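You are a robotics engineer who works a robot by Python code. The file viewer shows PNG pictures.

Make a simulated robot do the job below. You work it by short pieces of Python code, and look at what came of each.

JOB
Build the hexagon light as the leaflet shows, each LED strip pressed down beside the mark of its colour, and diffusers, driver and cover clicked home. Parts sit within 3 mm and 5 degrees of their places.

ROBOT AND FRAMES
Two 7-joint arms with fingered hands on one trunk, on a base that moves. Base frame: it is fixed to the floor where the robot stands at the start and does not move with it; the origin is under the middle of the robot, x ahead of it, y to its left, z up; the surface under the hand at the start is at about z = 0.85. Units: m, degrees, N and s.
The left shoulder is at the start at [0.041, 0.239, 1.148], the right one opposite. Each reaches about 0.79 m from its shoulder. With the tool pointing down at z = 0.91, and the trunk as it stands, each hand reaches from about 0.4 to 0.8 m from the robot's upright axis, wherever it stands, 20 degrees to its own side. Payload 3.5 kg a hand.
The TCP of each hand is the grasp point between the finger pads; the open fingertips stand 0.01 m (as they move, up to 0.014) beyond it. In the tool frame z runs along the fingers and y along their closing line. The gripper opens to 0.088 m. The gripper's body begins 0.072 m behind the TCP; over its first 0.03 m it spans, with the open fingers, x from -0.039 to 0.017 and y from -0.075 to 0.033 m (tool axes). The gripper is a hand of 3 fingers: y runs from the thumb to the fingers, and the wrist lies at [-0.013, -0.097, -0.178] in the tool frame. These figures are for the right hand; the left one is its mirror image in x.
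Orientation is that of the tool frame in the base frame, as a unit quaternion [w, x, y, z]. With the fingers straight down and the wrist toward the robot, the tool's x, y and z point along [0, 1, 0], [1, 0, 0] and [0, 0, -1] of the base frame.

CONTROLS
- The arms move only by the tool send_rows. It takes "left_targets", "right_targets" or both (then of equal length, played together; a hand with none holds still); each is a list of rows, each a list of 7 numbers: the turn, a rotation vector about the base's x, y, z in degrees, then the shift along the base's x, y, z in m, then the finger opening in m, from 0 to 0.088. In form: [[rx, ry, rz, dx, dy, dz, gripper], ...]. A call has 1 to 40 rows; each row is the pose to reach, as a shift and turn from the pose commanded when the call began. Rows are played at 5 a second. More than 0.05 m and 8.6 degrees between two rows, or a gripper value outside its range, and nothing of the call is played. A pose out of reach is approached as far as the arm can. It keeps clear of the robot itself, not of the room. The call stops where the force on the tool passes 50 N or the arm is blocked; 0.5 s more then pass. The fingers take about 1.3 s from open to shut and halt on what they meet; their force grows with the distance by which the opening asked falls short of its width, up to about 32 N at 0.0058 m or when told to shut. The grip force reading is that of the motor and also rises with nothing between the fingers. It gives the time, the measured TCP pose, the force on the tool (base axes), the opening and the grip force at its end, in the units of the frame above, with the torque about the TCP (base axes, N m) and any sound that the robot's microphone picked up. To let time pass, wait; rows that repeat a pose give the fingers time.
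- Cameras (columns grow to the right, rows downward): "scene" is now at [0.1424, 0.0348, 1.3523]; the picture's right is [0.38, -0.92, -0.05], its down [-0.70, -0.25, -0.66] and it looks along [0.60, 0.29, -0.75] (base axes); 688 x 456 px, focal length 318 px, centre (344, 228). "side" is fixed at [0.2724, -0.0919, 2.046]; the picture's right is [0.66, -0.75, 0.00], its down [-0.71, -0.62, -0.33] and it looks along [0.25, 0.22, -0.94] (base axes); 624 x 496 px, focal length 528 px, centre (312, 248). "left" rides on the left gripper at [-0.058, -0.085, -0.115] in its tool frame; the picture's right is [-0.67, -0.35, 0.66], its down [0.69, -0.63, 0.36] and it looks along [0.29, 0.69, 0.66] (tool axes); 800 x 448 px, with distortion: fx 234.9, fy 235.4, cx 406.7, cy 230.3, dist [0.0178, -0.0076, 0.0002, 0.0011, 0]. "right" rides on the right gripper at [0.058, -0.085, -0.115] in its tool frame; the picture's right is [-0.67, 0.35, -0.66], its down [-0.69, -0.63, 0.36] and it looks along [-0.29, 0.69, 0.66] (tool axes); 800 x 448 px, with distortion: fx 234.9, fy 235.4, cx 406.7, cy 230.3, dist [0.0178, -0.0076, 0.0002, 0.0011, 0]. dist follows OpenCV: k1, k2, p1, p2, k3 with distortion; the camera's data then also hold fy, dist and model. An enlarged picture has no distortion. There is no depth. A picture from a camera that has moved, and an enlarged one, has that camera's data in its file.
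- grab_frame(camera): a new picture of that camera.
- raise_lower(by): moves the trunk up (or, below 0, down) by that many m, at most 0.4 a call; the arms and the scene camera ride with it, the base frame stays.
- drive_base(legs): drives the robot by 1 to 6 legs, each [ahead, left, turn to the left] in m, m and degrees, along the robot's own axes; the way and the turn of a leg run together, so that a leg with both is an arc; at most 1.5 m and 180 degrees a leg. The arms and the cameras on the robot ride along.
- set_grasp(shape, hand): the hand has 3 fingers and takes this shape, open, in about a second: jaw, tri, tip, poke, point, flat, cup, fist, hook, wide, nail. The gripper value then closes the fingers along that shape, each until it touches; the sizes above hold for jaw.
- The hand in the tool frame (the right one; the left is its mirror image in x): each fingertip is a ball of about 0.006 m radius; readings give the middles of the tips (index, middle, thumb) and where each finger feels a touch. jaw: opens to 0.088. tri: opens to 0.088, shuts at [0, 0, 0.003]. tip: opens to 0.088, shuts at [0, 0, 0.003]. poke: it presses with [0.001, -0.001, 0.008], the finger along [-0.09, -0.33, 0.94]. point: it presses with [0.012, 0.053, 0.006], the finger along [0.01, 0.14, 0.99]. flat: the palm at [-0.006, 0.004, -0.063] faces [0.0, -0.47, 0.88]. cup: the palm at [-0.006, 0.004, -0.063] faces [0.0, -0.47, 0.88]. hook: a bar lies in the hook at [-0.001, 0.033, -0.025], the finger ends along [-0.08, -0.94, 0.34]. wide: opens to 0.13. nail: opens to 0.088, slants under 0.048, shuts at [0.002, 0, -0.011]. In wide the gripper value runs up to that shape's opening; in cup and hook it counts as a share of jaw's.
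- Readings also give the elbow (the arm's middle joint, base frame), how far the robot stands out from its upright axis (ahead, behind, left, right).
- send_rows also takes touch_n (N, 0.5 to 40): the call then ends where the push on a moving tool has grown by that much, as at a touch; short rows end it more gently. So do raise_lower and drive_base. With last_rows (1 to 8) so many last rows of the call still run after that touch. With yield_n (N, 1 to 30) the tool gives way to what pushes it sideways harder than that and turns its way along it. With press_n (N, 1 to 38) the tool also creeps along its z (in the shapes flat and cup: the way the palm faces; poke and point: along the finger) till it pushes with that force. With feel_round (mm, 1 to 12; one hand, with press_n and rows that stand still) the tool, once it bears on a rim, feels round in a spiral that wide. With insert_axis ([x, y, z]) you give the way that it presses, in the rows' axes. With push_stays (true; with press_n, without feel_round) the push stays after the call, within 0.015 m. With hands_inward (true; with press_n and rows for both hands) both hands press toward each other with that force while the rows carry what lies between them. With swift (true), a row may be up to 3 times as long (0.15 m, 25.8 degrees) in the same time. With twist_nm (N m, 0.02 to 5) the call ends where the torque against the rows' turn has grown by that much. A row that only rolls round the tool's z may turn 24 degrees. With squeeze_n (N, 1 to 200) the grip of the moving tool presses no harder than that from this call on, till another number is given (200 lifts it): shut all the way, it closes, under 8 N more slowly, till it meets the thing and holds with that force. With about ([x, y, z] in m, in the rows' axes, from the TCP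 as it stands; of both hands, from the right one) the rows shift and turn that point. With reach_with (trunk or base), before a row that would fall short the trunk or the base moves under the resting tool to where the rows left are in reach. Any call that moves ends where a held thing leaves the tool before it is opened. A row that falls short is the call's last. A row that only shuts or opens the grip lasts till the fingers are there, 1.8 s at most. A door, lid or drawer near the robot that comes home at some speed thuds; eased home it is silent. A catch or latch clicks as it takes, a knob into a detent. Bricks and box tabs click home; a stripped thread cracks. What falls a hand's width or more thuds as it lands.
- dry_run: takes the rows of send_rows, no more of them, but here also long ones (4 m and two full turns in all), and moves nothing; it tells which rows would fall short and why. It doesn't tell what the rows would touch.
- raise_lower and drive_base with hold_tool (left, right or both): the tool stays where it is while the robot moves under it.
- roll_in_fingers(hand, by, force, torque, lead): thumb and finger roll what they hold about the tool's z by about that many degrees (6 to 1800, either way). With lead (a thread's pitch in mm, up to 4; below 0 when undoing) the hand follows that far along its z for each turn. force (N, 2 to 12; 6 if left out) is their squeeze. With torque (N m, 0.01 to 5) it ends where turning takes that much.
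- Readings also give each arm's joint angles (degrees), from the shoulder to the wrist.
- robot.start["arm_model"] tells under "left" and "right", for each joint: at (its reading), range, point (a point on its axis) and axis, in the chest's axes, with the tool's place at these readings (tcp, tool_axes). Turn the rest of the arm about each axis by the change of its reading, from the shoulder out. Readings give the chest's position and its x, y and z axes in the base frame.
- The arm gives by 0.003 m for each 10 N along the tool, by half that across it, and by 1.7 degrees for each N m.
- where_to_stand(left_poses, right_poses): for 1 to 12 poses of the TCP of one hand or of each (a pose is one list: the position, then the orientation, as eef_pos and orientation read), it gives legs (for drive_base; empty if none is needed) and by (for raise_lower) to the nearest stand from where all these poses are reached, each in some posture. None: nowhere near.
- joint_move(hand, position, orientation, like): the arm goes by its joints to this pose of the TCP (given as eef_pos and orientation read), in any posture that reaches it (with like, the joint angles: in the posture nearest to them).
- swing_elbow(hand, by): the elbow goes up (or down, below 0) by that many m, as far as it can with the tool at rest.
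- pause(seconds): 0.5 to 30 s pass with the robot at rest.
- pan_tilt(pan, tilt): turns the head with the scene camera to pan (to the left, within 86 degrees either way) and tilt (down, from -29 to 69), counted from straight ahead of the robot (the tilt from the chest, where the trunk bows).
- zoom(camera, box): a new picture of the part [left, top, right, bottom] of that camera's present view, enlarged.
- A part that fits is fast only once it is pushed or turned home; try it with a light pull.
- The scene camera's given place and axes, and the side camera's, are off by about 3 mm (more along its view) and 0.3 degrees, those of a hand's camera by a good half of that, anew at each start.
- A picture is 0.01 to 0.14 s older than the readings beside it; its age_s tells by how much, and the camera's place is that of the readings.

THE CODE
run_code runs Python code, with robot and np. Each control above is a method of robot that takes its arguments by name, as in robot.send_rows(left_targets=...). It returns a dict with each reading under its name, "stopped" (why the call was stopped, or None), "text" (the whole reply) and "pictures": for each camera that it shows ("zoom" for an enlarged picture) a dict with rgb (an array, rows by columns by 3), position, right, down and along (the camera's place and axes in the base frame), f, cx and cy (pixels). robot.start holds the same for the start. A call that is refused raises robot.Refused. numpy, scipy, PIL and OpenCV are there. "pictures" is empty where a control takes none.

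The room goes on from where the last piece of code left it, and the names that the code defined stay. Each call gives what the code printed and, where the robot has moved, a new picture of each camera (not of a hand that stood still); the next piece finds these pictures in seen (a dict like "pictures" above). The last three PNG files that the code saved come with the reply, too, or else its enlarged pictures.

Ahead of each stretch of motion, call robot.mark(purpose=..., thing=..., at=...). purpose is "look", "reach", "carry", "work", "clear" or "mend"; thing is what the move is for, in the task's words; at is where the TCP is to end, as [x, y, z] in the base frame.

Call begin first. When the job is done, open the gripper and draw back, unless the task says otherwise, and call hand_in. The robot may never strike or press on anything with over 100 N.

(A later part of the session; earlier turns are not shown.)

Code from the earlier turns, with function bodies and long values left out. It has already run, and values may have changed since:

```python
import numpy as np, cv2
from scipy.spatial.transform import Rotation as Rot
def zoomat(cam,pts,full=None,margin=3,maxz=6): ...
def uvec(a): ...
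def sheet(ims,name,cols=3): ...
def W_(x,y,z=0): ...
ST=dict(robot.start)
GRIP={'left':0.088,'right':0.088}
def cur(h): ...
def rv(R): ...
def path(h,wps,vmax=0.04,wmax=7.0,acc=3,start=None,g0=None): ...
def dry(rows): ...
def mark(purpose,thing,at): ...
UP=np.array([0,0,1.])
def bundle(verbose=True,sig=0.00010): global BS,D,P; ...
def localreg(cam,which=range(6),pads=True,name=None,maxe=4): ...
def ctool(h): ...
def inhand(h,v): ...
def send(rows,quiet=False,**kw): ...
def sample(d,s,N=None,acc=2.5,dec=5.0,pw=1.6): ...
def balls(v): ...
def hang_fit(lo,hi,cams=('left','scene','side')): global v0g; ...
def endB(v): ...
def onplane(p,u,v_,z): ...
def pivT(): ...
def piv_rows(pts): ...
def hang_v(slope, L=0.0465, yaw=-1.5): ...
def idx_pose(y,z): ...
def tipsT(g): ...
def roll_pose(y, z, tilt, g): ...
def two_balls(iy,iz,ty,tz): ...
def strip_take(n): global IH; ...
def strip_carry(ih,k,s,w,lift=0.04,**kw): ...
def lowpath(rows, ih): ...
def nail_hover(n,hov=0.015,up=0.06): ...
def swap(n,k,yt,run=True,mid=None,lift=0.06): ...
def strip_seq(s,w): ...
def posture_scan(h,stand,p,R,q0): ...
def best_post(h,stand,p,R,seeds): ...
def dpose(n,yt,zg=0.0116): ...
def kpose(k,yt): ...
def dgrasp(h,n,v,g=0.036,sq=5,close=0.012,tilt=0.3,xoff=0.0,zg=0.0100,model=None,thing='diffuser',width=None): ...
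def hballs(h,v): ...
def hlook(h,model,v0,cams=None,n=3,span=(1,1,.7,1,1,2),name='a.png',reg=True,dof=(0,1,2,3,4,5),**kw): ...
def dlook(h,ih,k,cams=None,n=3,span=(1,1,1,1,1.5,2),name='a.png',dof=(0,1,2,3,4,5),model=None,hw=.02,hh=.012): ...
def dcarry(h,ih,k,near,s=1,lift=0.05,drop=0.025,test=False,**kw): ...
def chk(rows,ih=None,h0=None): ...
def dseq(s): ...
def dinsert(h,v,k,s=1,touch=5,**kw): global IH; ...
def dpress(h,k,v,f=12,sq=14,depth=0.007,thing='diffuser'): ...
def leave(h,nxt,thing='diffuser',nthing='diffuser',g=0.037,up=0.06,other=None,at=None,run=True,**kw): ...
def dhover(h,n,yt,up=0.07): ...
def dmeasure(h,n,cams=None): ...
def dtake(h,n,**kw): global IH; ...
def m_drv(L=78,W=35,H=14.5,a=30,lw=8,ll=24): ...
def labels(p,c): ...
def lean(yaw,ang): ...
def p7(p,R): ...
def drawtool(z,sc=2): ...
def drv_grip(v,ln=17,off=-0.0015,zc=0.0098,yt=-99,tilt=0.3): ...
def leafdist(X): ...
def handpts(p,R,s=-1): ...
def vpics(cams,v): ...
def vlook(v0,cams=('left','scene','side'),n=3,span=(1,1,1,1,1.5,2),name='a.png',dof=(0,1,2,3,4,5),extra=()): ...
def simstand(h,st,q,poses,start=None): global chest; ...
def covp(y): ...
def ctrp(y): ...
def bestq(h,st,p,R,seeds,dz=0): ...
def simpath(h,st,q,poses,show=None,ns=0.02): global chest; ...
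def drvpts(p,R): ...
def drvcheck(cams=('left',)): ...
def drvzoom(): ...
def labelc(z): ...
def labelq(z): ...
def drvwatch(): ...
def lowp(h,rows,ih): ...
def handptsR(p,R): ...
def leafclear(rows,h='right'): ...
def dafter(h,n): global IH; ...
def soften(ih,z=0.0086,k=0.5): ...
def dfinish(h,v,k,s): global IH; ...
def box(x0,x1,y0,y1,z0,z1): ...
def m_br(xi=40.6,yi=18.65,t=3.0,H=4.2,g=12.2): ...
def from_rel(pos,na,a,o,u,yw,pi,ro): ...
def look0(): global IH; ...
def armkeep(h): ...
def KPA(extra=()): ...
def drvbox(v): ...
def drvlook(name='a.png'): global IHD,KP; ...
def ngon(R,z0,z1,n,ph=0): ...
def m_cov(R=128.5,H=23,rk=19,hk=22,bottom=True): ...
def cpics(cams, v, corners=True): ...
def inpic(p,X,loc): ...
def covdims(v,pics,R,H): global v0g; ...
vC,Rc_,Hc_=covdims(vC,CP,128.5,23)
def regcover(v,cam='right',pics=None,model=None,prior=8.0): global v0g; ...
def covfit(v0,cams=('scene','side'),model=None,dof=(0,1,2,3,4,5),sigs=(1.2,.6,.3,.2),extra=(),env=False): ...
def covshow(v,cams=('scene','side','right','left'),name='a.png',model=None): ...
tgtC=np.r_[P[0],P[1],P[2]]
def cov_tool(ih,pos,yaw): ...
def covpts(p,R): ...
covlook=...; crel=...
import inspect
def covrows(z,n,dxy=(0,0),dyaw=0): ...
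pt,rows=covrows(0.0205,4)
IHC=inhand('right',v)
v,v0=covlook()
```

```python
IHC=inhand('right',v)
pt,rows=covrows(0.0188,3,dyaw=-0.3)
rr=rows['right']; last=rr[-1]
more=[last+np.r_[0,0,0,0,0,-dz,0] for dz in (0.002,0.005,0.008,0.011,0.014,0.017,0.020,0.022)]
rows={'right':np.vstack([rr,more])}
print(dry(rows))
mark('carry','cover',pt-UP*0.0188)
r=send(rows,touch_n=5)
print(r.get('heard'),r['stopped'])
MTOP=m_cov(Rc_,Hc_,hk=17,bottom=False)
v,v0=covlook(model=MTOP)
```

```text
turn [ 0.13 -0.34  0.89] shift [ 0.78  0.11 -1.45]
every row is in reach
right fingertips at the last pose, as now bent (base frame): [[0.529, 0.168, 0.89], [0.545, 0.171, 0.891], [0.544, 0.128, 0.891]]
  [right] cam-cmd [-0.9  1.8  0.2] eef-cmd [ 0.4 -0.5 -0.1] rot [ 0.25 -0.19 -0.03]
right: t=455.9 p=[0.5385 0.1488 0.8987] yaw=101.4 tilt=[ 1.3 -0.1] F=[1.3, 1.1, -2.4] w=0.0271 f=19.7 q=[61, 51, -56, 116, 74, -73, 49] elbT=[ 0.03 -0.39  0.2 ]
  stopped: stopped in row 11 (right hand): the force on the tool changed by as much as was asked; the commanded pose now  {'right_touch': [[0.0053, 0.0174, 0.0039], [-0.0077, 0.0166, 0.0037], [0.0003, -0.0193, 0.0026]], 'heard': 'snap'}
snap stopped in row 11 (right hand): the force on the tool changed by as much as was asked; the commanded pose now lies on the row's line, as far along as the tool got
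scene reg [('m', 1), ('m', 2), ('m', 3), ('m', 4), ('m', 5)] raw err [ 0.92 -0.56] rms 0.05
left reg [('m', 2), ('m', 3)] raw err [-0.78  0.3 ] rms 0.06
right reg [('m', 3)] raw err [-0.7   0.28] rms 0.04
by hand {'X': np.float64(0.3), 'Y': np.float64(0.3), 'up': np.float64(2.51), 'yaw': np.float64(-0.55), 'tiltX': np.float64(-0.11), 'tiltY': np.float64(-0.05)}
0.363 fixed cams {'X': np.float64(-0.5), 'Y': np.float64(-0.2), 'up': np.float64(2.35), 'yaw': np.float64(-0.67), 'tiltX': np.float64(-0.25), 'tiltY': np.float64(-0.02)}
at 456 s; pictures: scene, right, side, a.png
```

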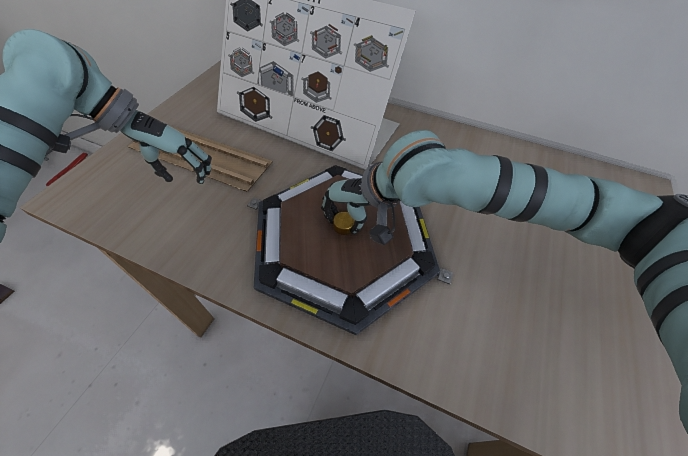

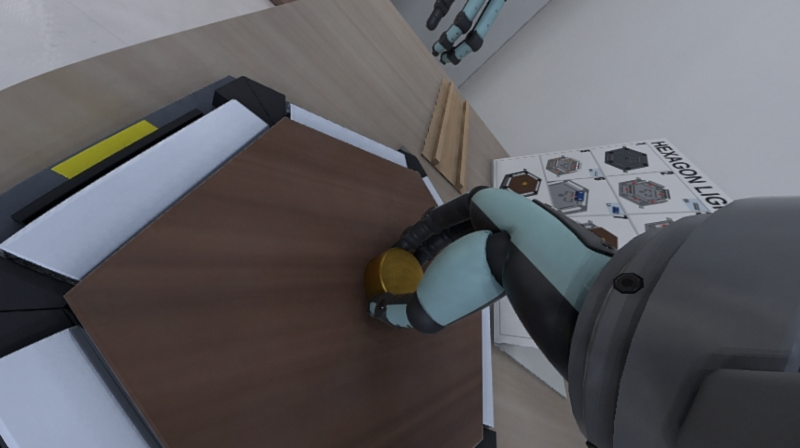

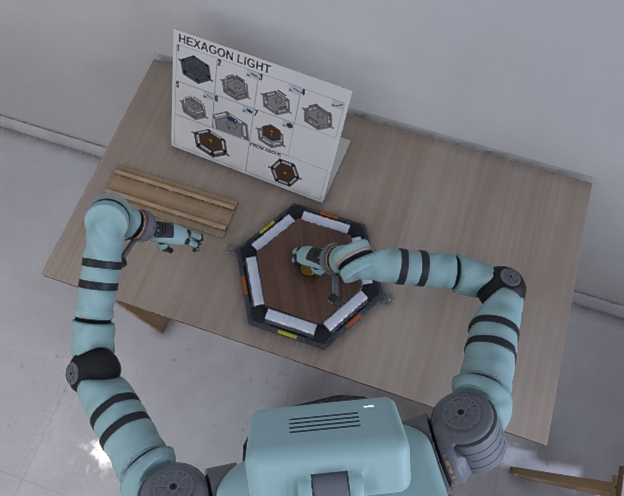

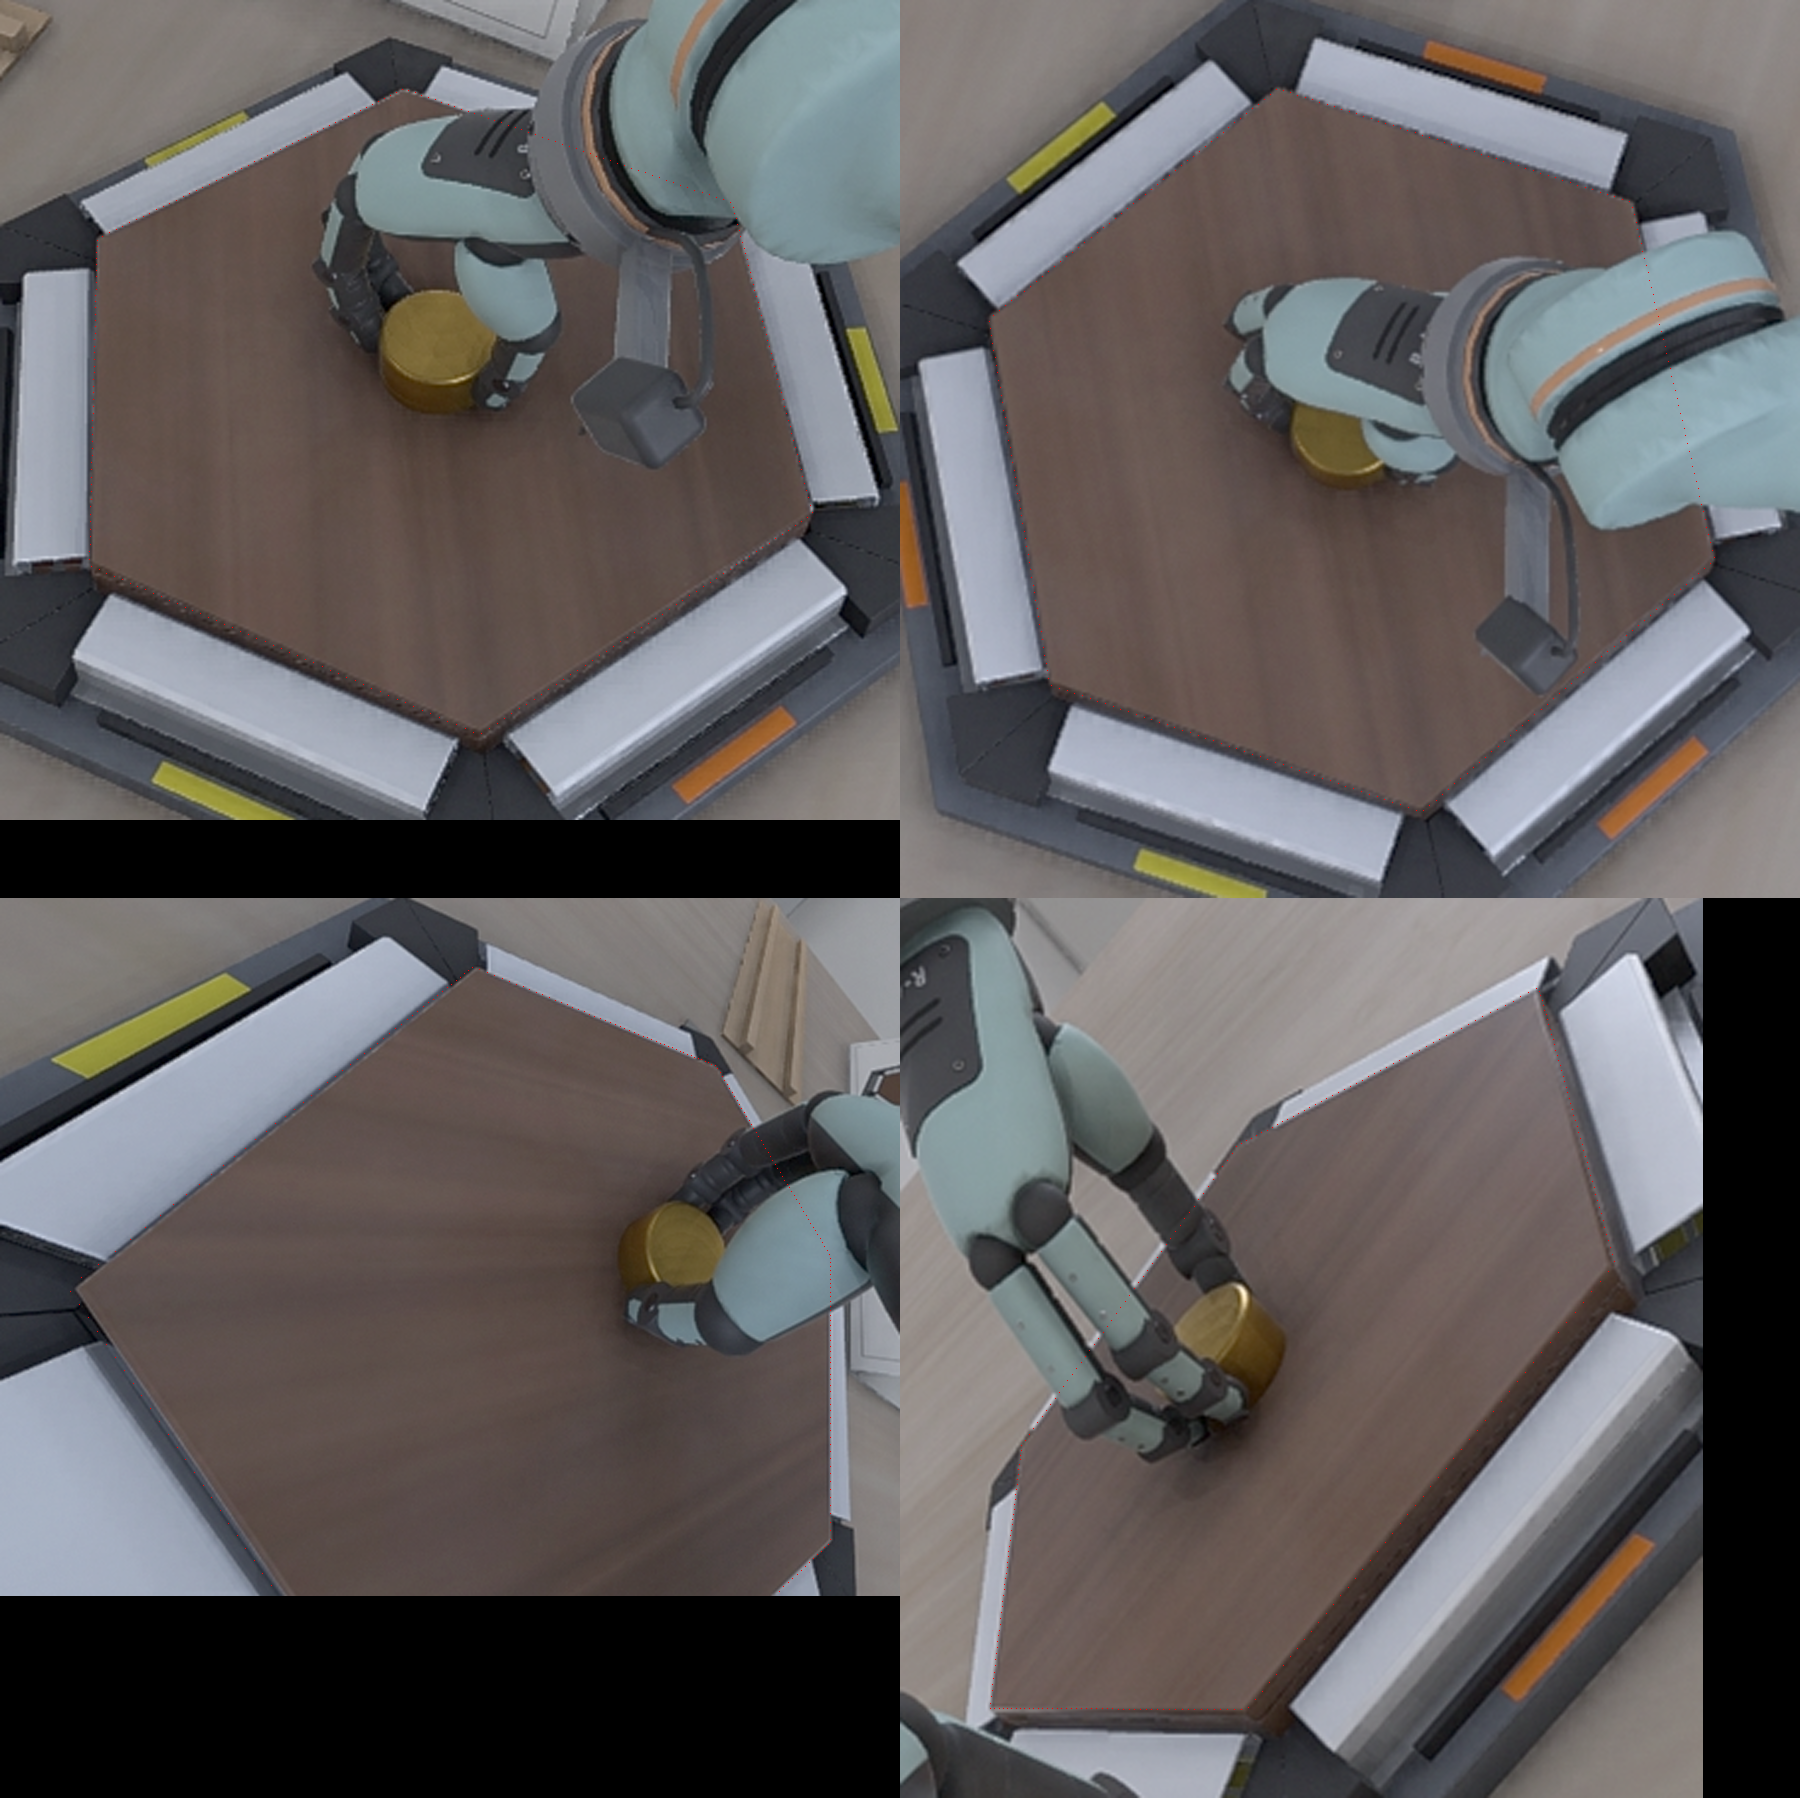

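```python
IHC=inhand('right',v)
p,R=ctool('right')
mark('work','cover',p-UP*0.002)
g=GRIP['right']
rows={'right':np.array([[0,0,0,0,0,-dz,g] for dz in (0.0015,0.003,0.004,0.005,0.0055)])}
r=send(rows,touch_n=13)
print(r.get('heard'),r['stopped'])
v,v0=covlook(model=MTOP)
```

```text
[right] cam-cmd [-0.6  1.5  4.5] eef-cmd [ 0.9 -0.5  4.5] rot [ 0.38 -0.27  0.  ]
right: t=457.2 p=[0.539  0.1488 0.8978] yaw=101.5 tilt=[ 1.4 -0.1] F=[-0.2, 1.3, 7.2] w=0.0269 f=20.9 q=[61, 51, -56, 116, 74, -72, 48] elbT=[ 0.03 -0.39  0.2 ]
  stopped:  {'right_touch': [[0.0042, 0.017, 0.0038], [-0.009, 0.0165, 0.0025], [0.0002, -0.0184, 0.0032]]}
None None
scene reg [('m', 1), ('m', 2), ('m', 3), ('m', 4), ('m', 5)] raw err [ 0.87 -0.49] rms 0.05
left reg [('m', 2), ('m', 3)] raw err [0.07 0.6 ] rms 0.04
right reg [('m', 3)] raw err [-0.75 -0.12] rms 0.04
by hand {'X': np.float64(-0.4), 'Y': np.float64(-0.3), 'up': np.float64(1.31), 'yaw': np.float64(-0.63), 'tiltX': np.float64(-0.34), 'tiltY': np.float64(-0.16)}
0.361 fixed cams {'X': np.float64(-0.5), 'Y': np.float64(-0.2), 'up': np.float64(2.17), 'yaw': np.float64(-0.58), 'tiltX': np.float64(-0.22), 'tiltY': np.float64(-0.09)}
at 457 s; pictures: scene, side, a.png
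```

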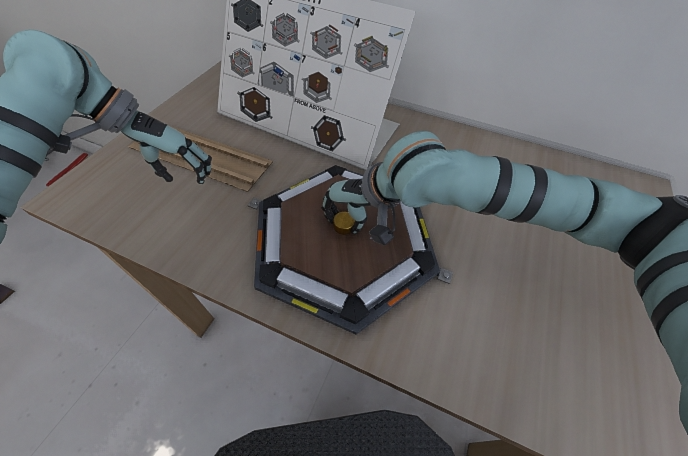

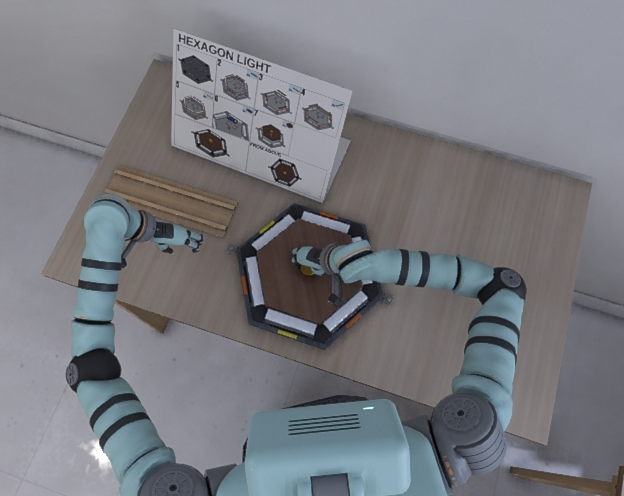

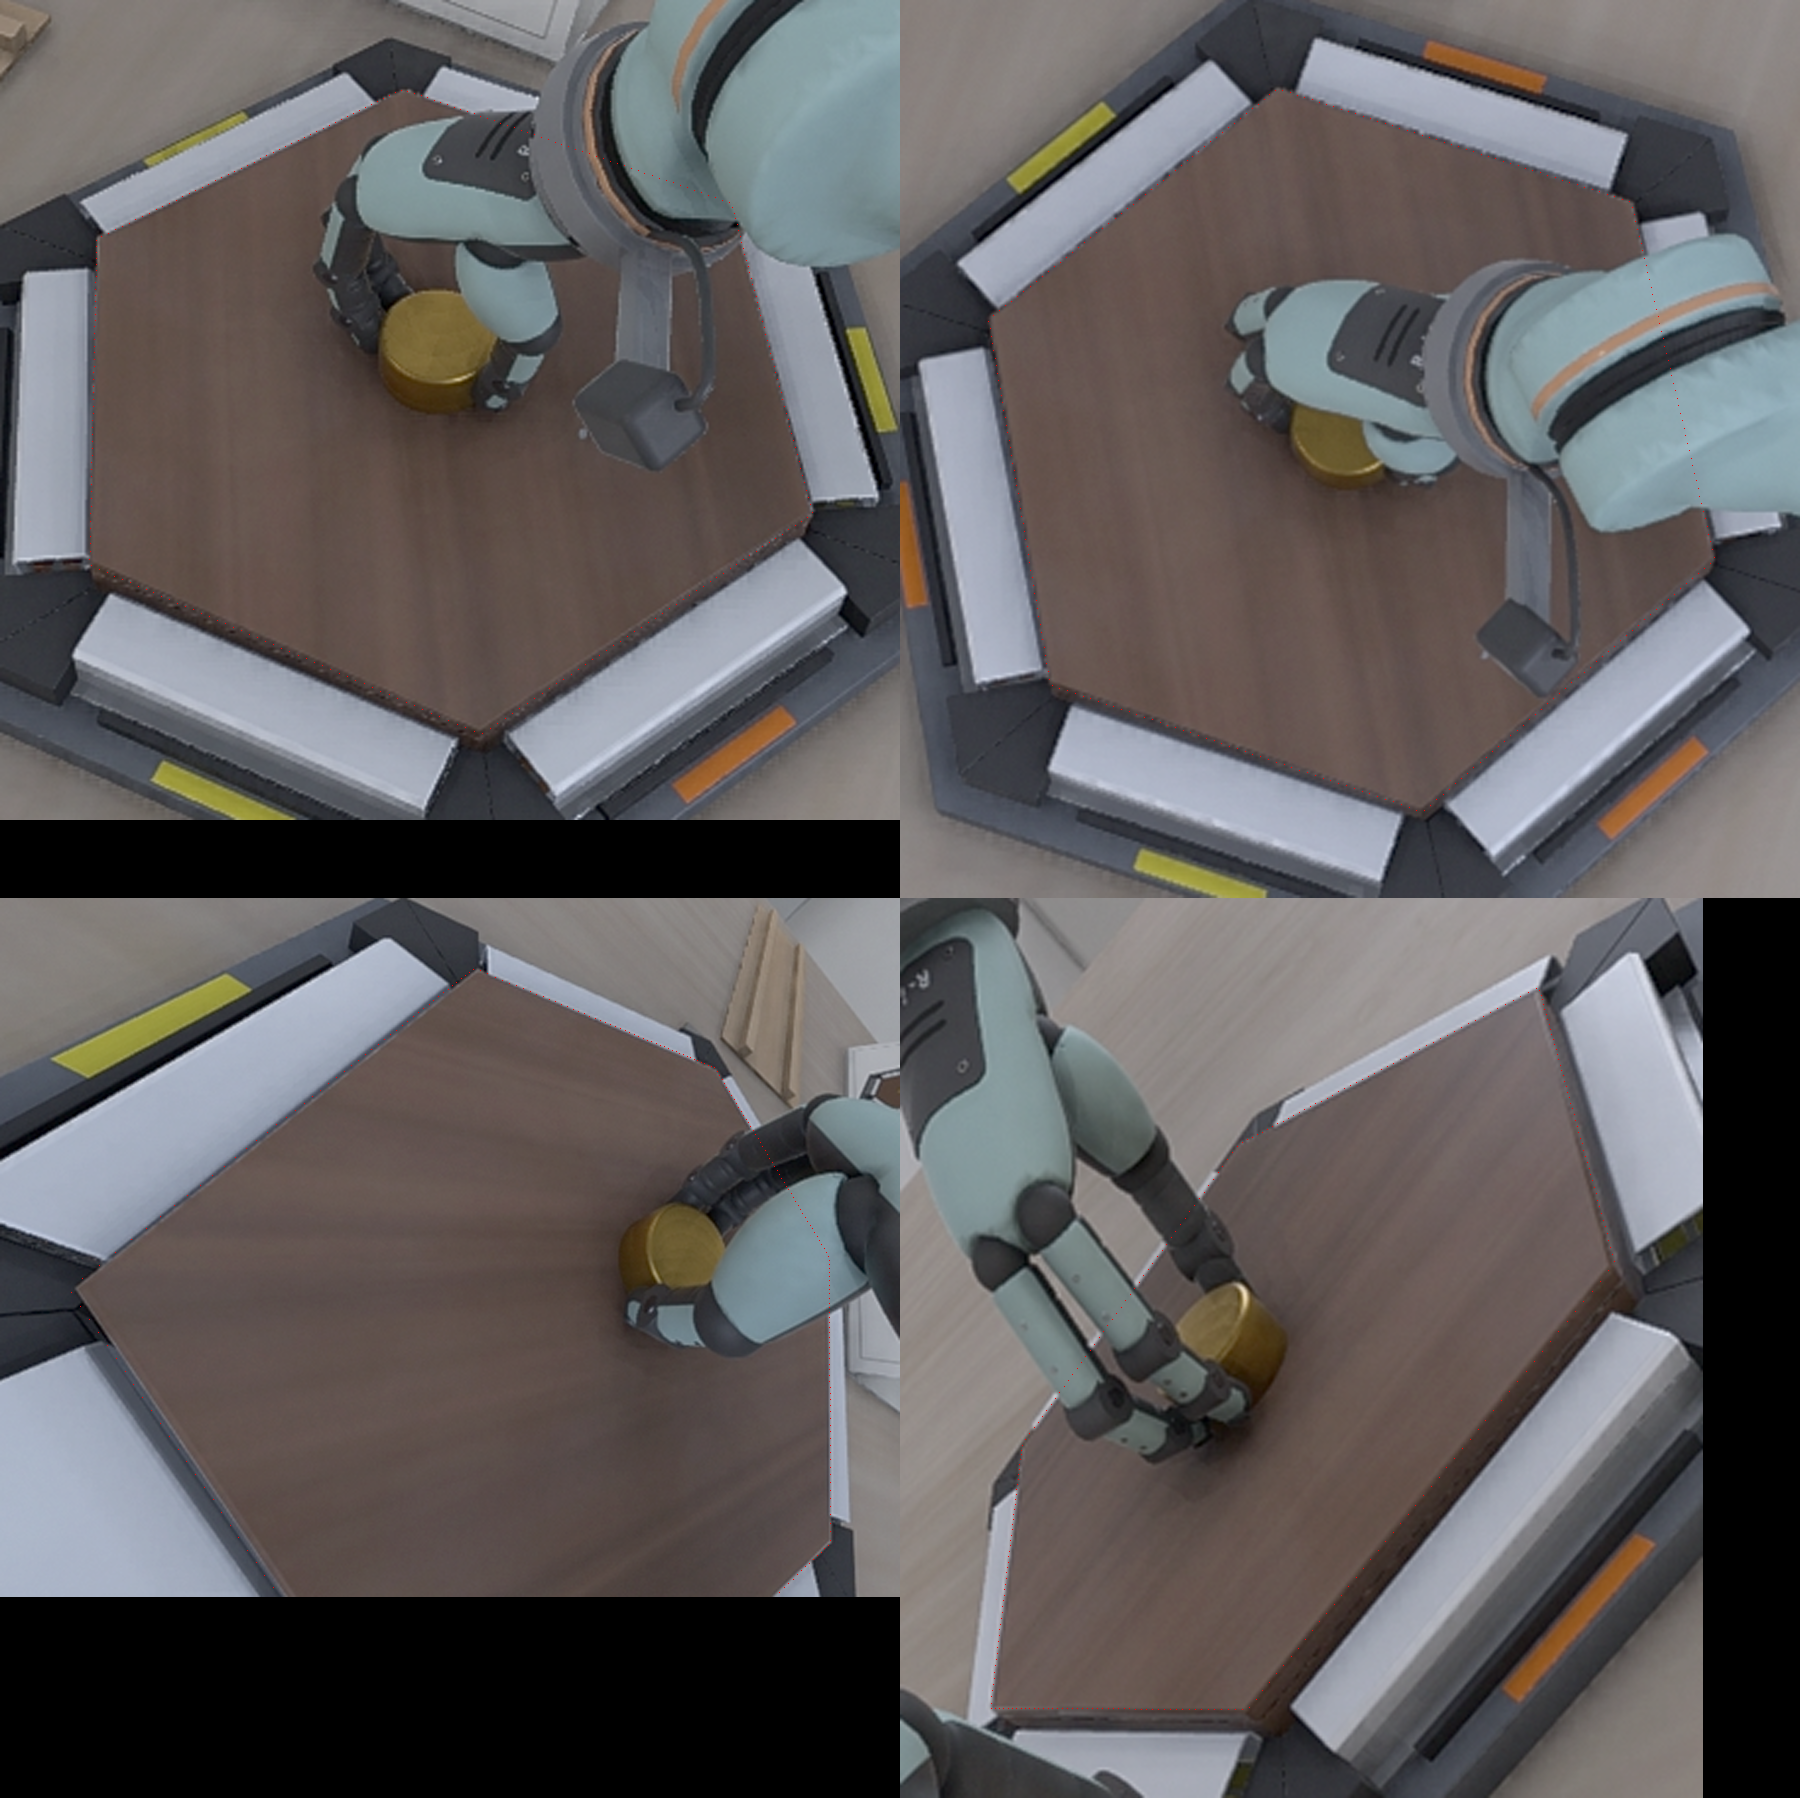

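```python
p,R=ctool('right')
mark('work','cover',p+UP*0.002)
rows={'right':np.array([[0,0,0,0,0,dz,g] for dz in (0.003,0.0058,0.0074,0.0074)])}
r=send(rows)
print(r.get('heard'),r['stopped'],r.get('right_mean force'))
v,v0=covlook(model=MTOP)
```

```text
[right] cam-cmd [ 0.3  1.1 -0.7] eef-cmd [ 0.8 -0.5 -2.6] rot [ 0.21 -0.29 -0.15]
right: t=458.1 p=[0.5389 0.1488 0.8981] yaw=101.3 tilt=[ 1.3 -0.1] F=[-1.4, 0.3, -6.4] w=0.0275 f=19.9 q=[61, 51, -56, 116, 74, -73, 49] elbT=[ 0.03 -0.39  0.21]
  stopped:  {'right_touch': [[0.0048, 0.0166, 0.0034], [-0.0075, 0.0176, 0.0023], [0.0001, -0.0192, 0.0028]]}
None None None
scene reg [('m', 1), ('m', 2), ('m', 3), ('m', 4), ('m', 5)] raw err [ 0.97 -0.51] rms 0.06
left reg [('m', 2), ('m', 3)] raw err [-0.42  0.49] rms 0.05
right reg [('m', 3)] raw err [-0.87 -0.31] rms 0.01
by hand {'X': np.float64(-0.2), 'Y': np.float64(-0.5), 'up': np.float64(3.04), 'yaw': np.float64(-0.69), 'tiltX': np.float64(-0.28), 'tiltY': np.float64(-0.0)}
0.363 fixed cams {'X': np.float64(-0.5), 'Y': np.float64(-0.2), 'up': np.float64(2.3), 'yaw': np.float64(-0.61), 'tiltX': np.float64(-0.21), 'tiltY': np.float64(-0.04)}
at 458 s; pictures: scene, side, a.png
```

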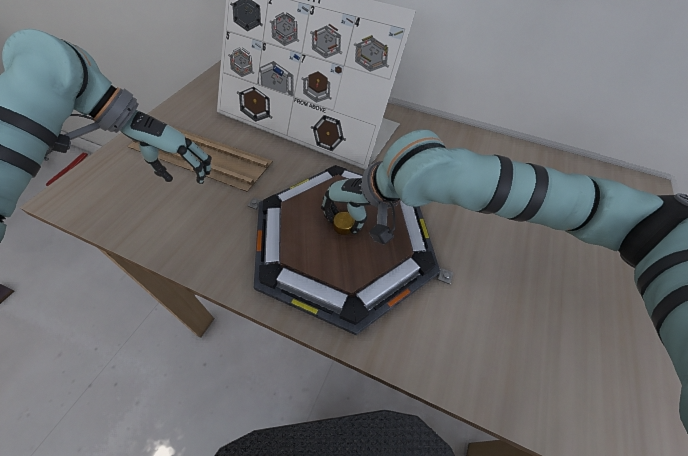

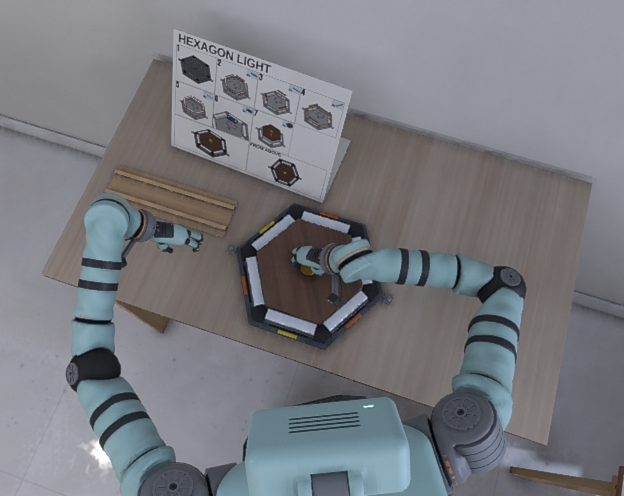

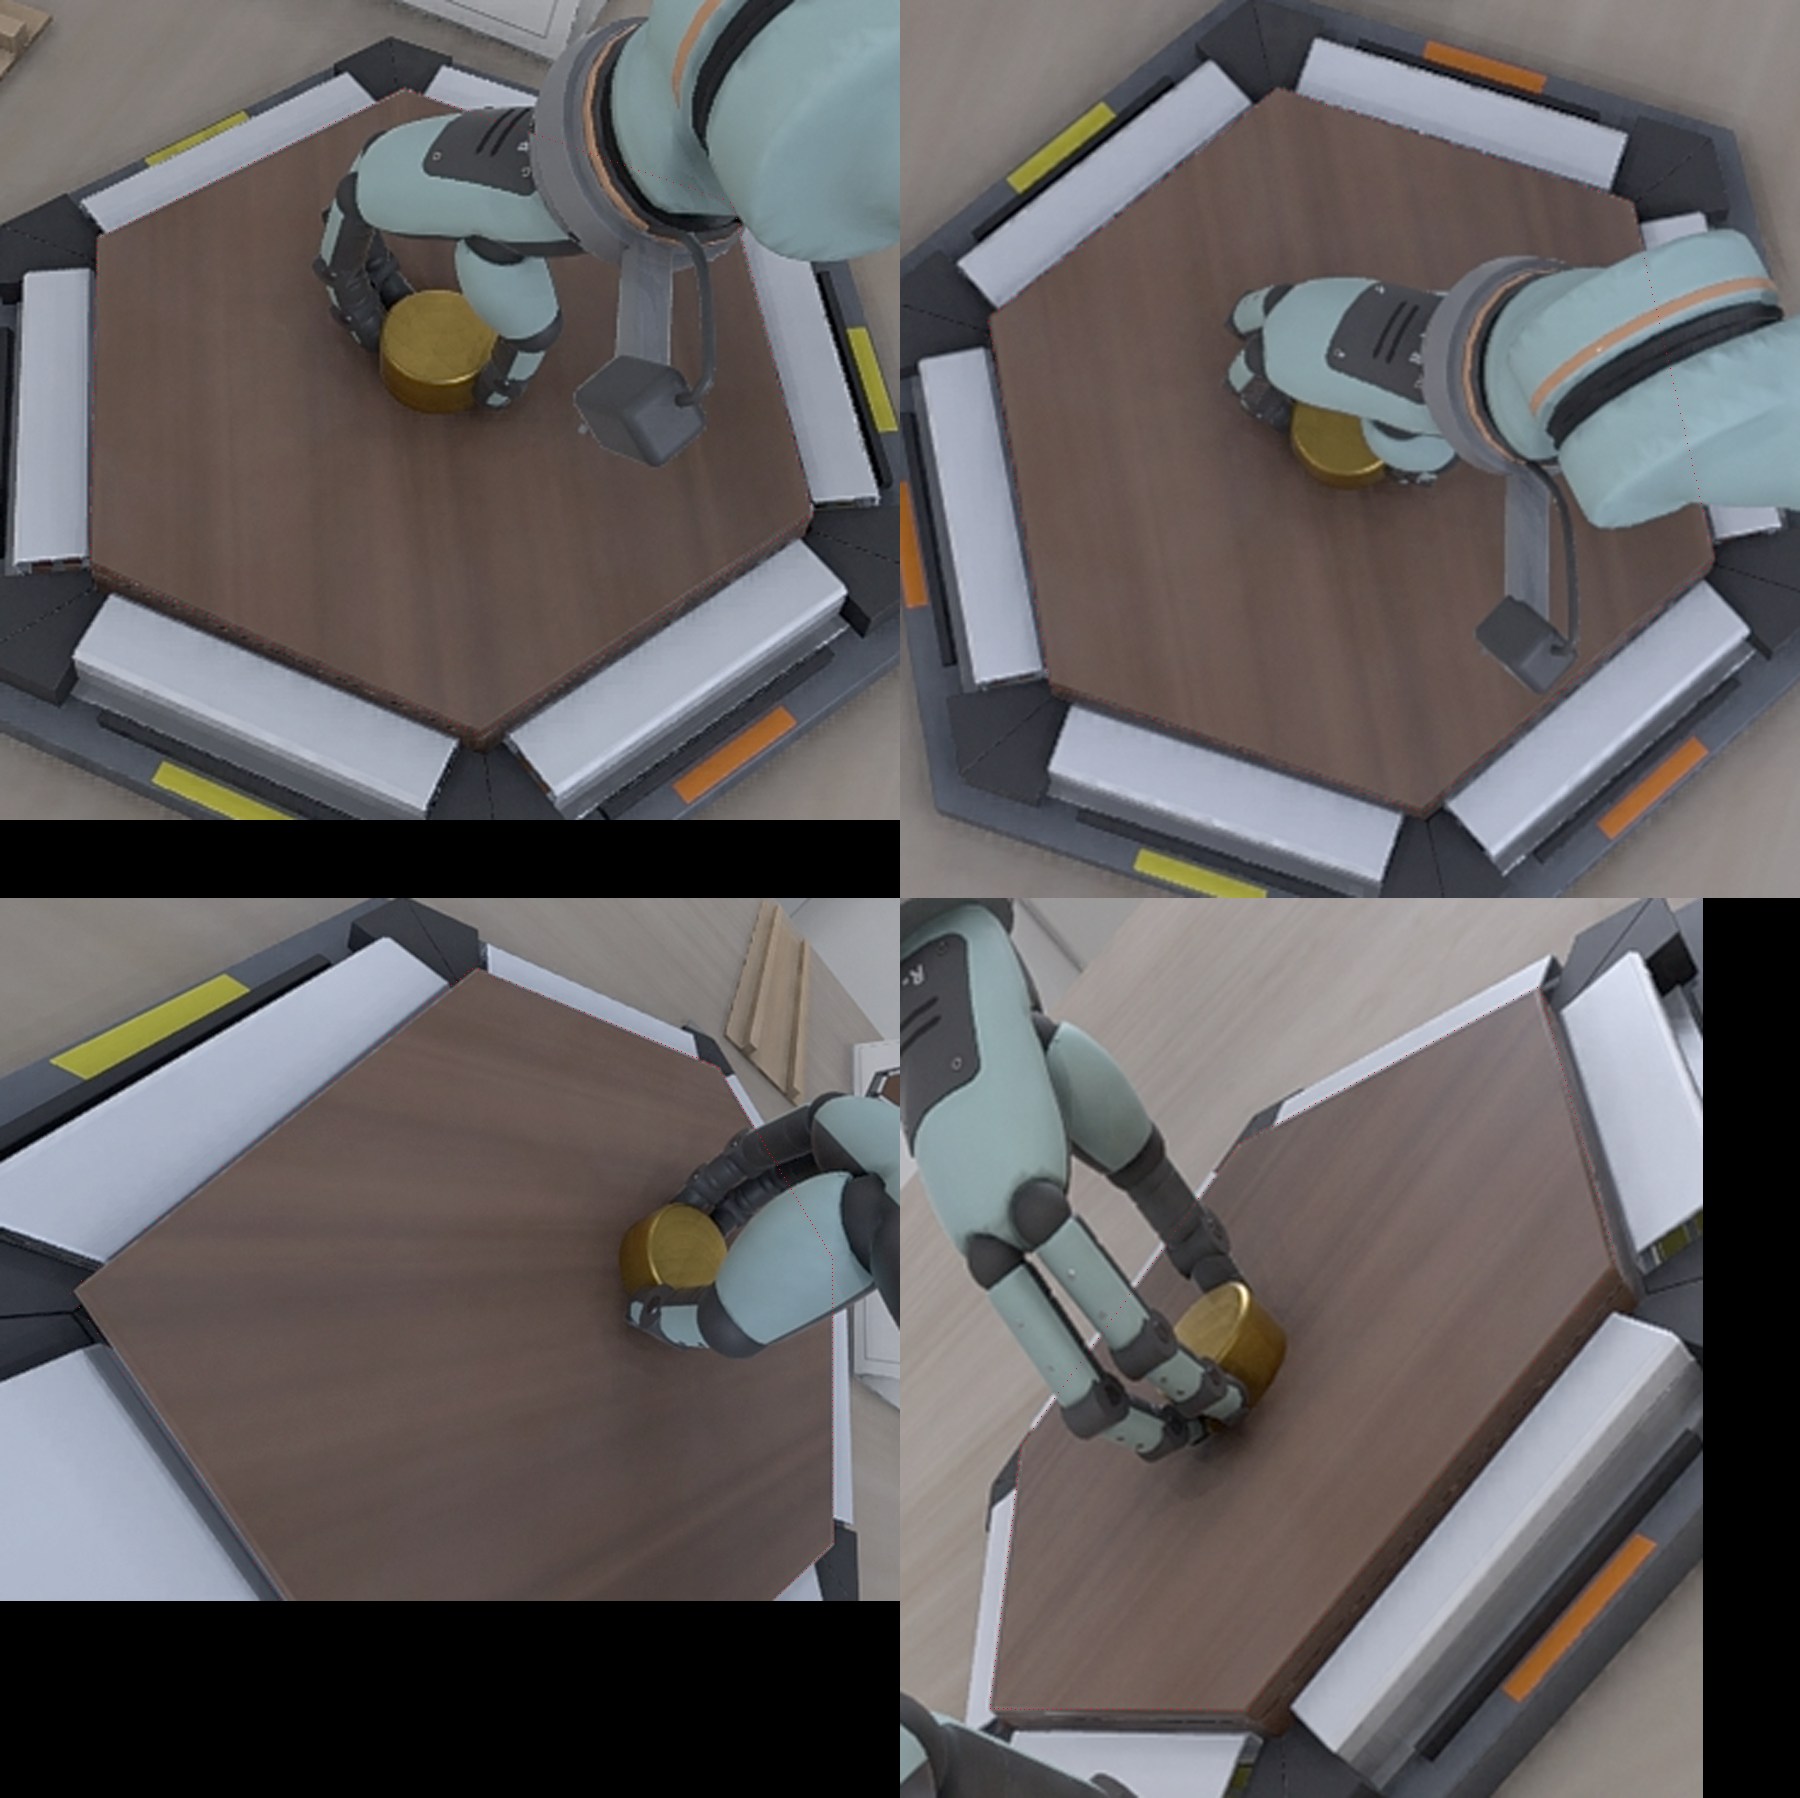

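```python
p,R=cur('right')
end=W_(-0.05,-0.29,0.15)
Rend=Rot.from_rotvec([0,0,np.radians(-35)]).as_matrix()@R
d,s=path('right',[(p+UP*0.05,R,0.06),(p+UP*0.10+0.15*(end-p)*[1,1,0],None,0.06),(end,Rend,0.06)],g0=0.06)
rr=sample(d,s)
pre=np.array([[0,0,0,0,0,-0.002,0.034],[0,0,0,0,0,-0.002,0.05],[0,0,0,0,0,-0.002,0.06]])
rows={'right':np.vstack([pre,np.array(rr)+np.r_[0,0,0,0,0,-0.002,0]])}
print(rows['right'].round(3)); print(dry(rows))
try: print(leafclear(rows))
except Exception as e: print(e)
```

```text
[[  0.      0.      0.      0.      0.     -0.002   0.034]
 [  0.      0.      0.      0.      0.     -0.002   0.05 ]
 [  0.      0.      0.      0.      0.     -0.002   0.06 ]
 [  0.      0.      0.      0.     -0.      0.005   0.06 ]
 [  0.      0.      0.      0.001  -0.002   0.027   0.06 ]
 [  0.      0.      0.      0.003  -0.013   0.06    0.06 ]
 [ -0.     -0.     -1.476   0.009  -0.04    0.082   0.06 ]
 [ -0.     -0.     -5.673   0.017  -0.074   0.09    0.06 ]
 [ -0.     -0.    -10.332   0.026  -0.11    0.094   0.06 ]
 [ -0.     -0.    -15.184   0.034  -0.145   0.096   0.06 ]
 [ -0.     -0.    -20.148   0.042  -0.181   0.098   0.06 ]
 [ -0.     -0.    -25.186   0.051  -0.217   0.1     0.06 ]
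 [ -0.     -0.    -29.489   0.058  -0.247   0.1     0.06 ]
 [ -0.     -0.    -32.388   0.062  -0.267   0.101   0.06 ]
 [ -0.     -0.    -34.09    0.065  -0.279   0.101   0.06 ]
 [ -0.     -0.    -34.851   0.066  -0.284   0.101   0.06 ]
 [ -0.     -0.    -35.      0.067  -0.285   0.101   0.06 ]]
right hand would fall short: row 10, 11, 12, 13, 14, 15, 16, 17 (row 10: joint 4 at its end (1 is at the shoulder); short by 0.008 m and 1.0 degrees; the last pose is in reach with the trunk moved by 0.15 m; with reach_with the robot looks for a place from which the rows are in reach)
right fingertips at the last pose, as now bent (base frame): [[0.608, -0.115, 0.999], [0.623, -0.122, 0.999], [0.597, -0.156, 0.999]]
0.15464121179036916
at 458 s; pictures: scene, side
```

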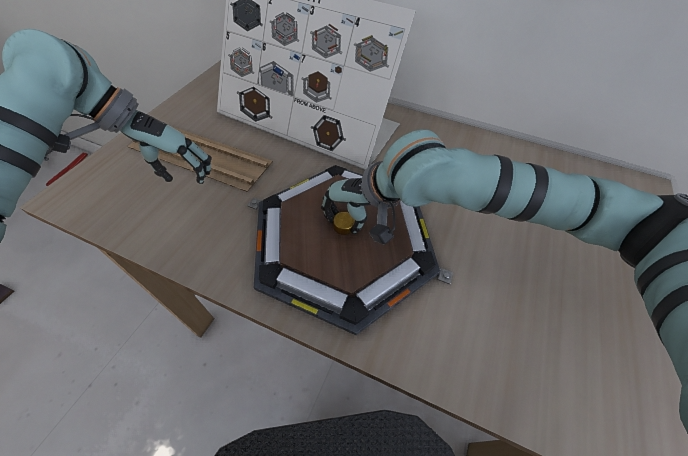

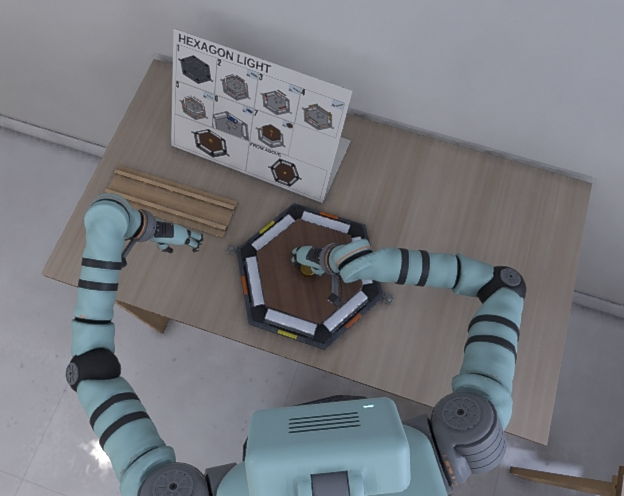

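```python
def planback(X,Y,Z,dy):
    end=W_(X,Y,Z); Rend=Rot.from_rotvec([0,0,np.radians(dy)]).as_matrix()@R
    d,s=path('right',[(p+UP*0.045,R,0.06),(p+UP*0.085+0.15*(end-p)*[1,1,0],None,0.06),(end,Rend,0.06)],g0=0.06)
    rr=sample(d,s)
    return end,{'right':np.vstack([pre,np.array(rr)+np.r_[0,0,0,0,0,-0.002,0]])}
for c in [(0.04,-0.29,0.13,-45),(0.06,-0.28,0.13,-55),(0.0,-0.29,0.12,-60),(0.08,-0.29,0.13,-45)]:
    end,rows=planback(*c); print(c,dry(rows).split('\n')[0],round(leafclear(rows),3))
```

```text
(0.04, -0.29, 0.13, -45) every row is in reach 0.155
(0.06, -0.28, 0.13, -55) every row is in reach 0.155
(0.0, -0.29, 0.12, -60) right hand would fall short: row 11, 12, 13, 14, 15, 16, 17, 18 (row 11: joint 4 at its end (1 is at the shoulder); short by 0.017 m and 4.0 degrees; the last pose is in reach with the trunk moved by 0.15 m; with reach_with the robot looks for a place from which the rows are in reach) 0.155
(0.08, -0.29, 0.13, -45) every row is in reach 0.155
at 458 s; pictures: scene, side
```

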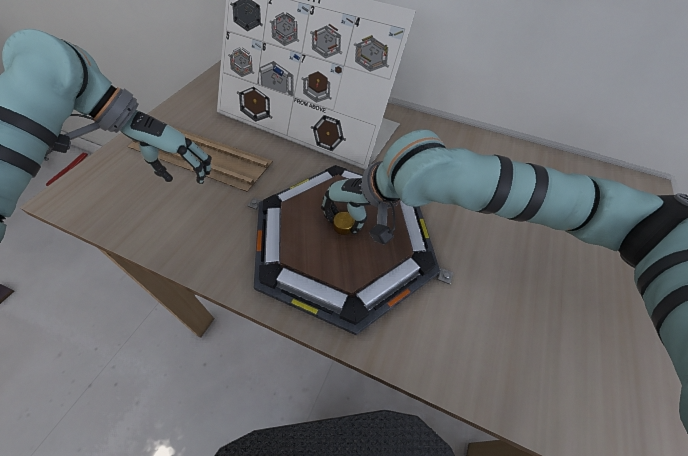

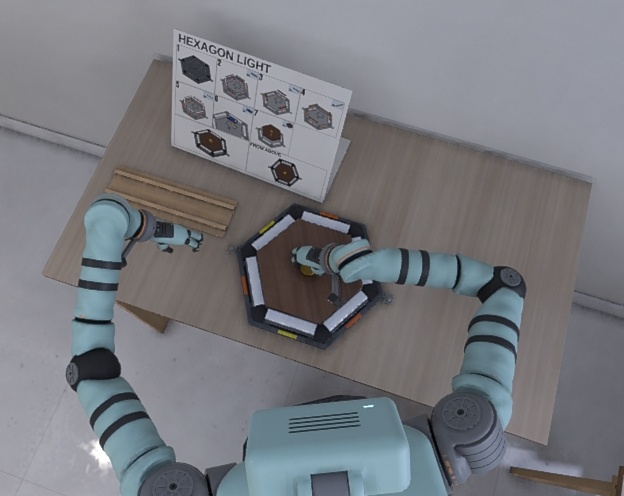

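```python
end,rows=planback(0.06,-0.29,0.13,-45)
t=dry(rows); print(t)
assert 'every row is in reach' in t
mark('clear','cover',end)
r=send(rows)
print(r.get('heard'),r['stopped'])
vlast=v.copy()
localreg('scene',pads=False); localreg('left',pads=False)
v,sc=covfit(vlast,cams=('scene','side','left'),model=MTOP); print(sc,crel(v))
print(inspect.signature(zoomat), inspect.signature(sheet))
```

```text
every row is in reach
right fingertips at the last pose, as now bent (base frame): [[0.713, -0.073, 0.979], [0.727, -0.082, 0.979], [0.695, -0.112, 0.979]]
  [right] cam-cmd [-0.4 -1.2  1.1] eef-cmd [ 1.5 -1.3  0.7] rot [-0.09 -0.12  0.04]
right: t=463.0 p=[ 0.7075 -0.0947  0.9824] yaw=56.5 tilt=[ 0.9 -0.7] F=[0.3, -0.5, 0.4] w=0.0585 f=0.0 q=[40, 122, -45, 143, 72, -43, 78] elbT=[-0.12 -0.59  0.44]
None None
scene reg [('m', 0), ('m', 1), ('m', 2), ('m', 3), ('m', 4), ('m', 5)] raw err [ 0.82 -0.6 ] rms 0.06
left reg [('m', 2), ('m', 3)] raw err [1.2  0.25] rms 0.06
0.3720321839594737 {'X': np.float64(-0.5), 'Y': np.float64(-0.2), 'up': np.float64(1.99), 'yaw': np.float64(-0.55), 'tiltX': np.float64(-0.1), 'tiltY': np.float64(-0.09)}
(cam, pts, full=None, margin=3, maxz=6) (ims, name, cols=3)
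at 463 s; pictures: scene, right, side, 5671_zoom.png, 5672_zoom.png, 5673_zoom.png
```

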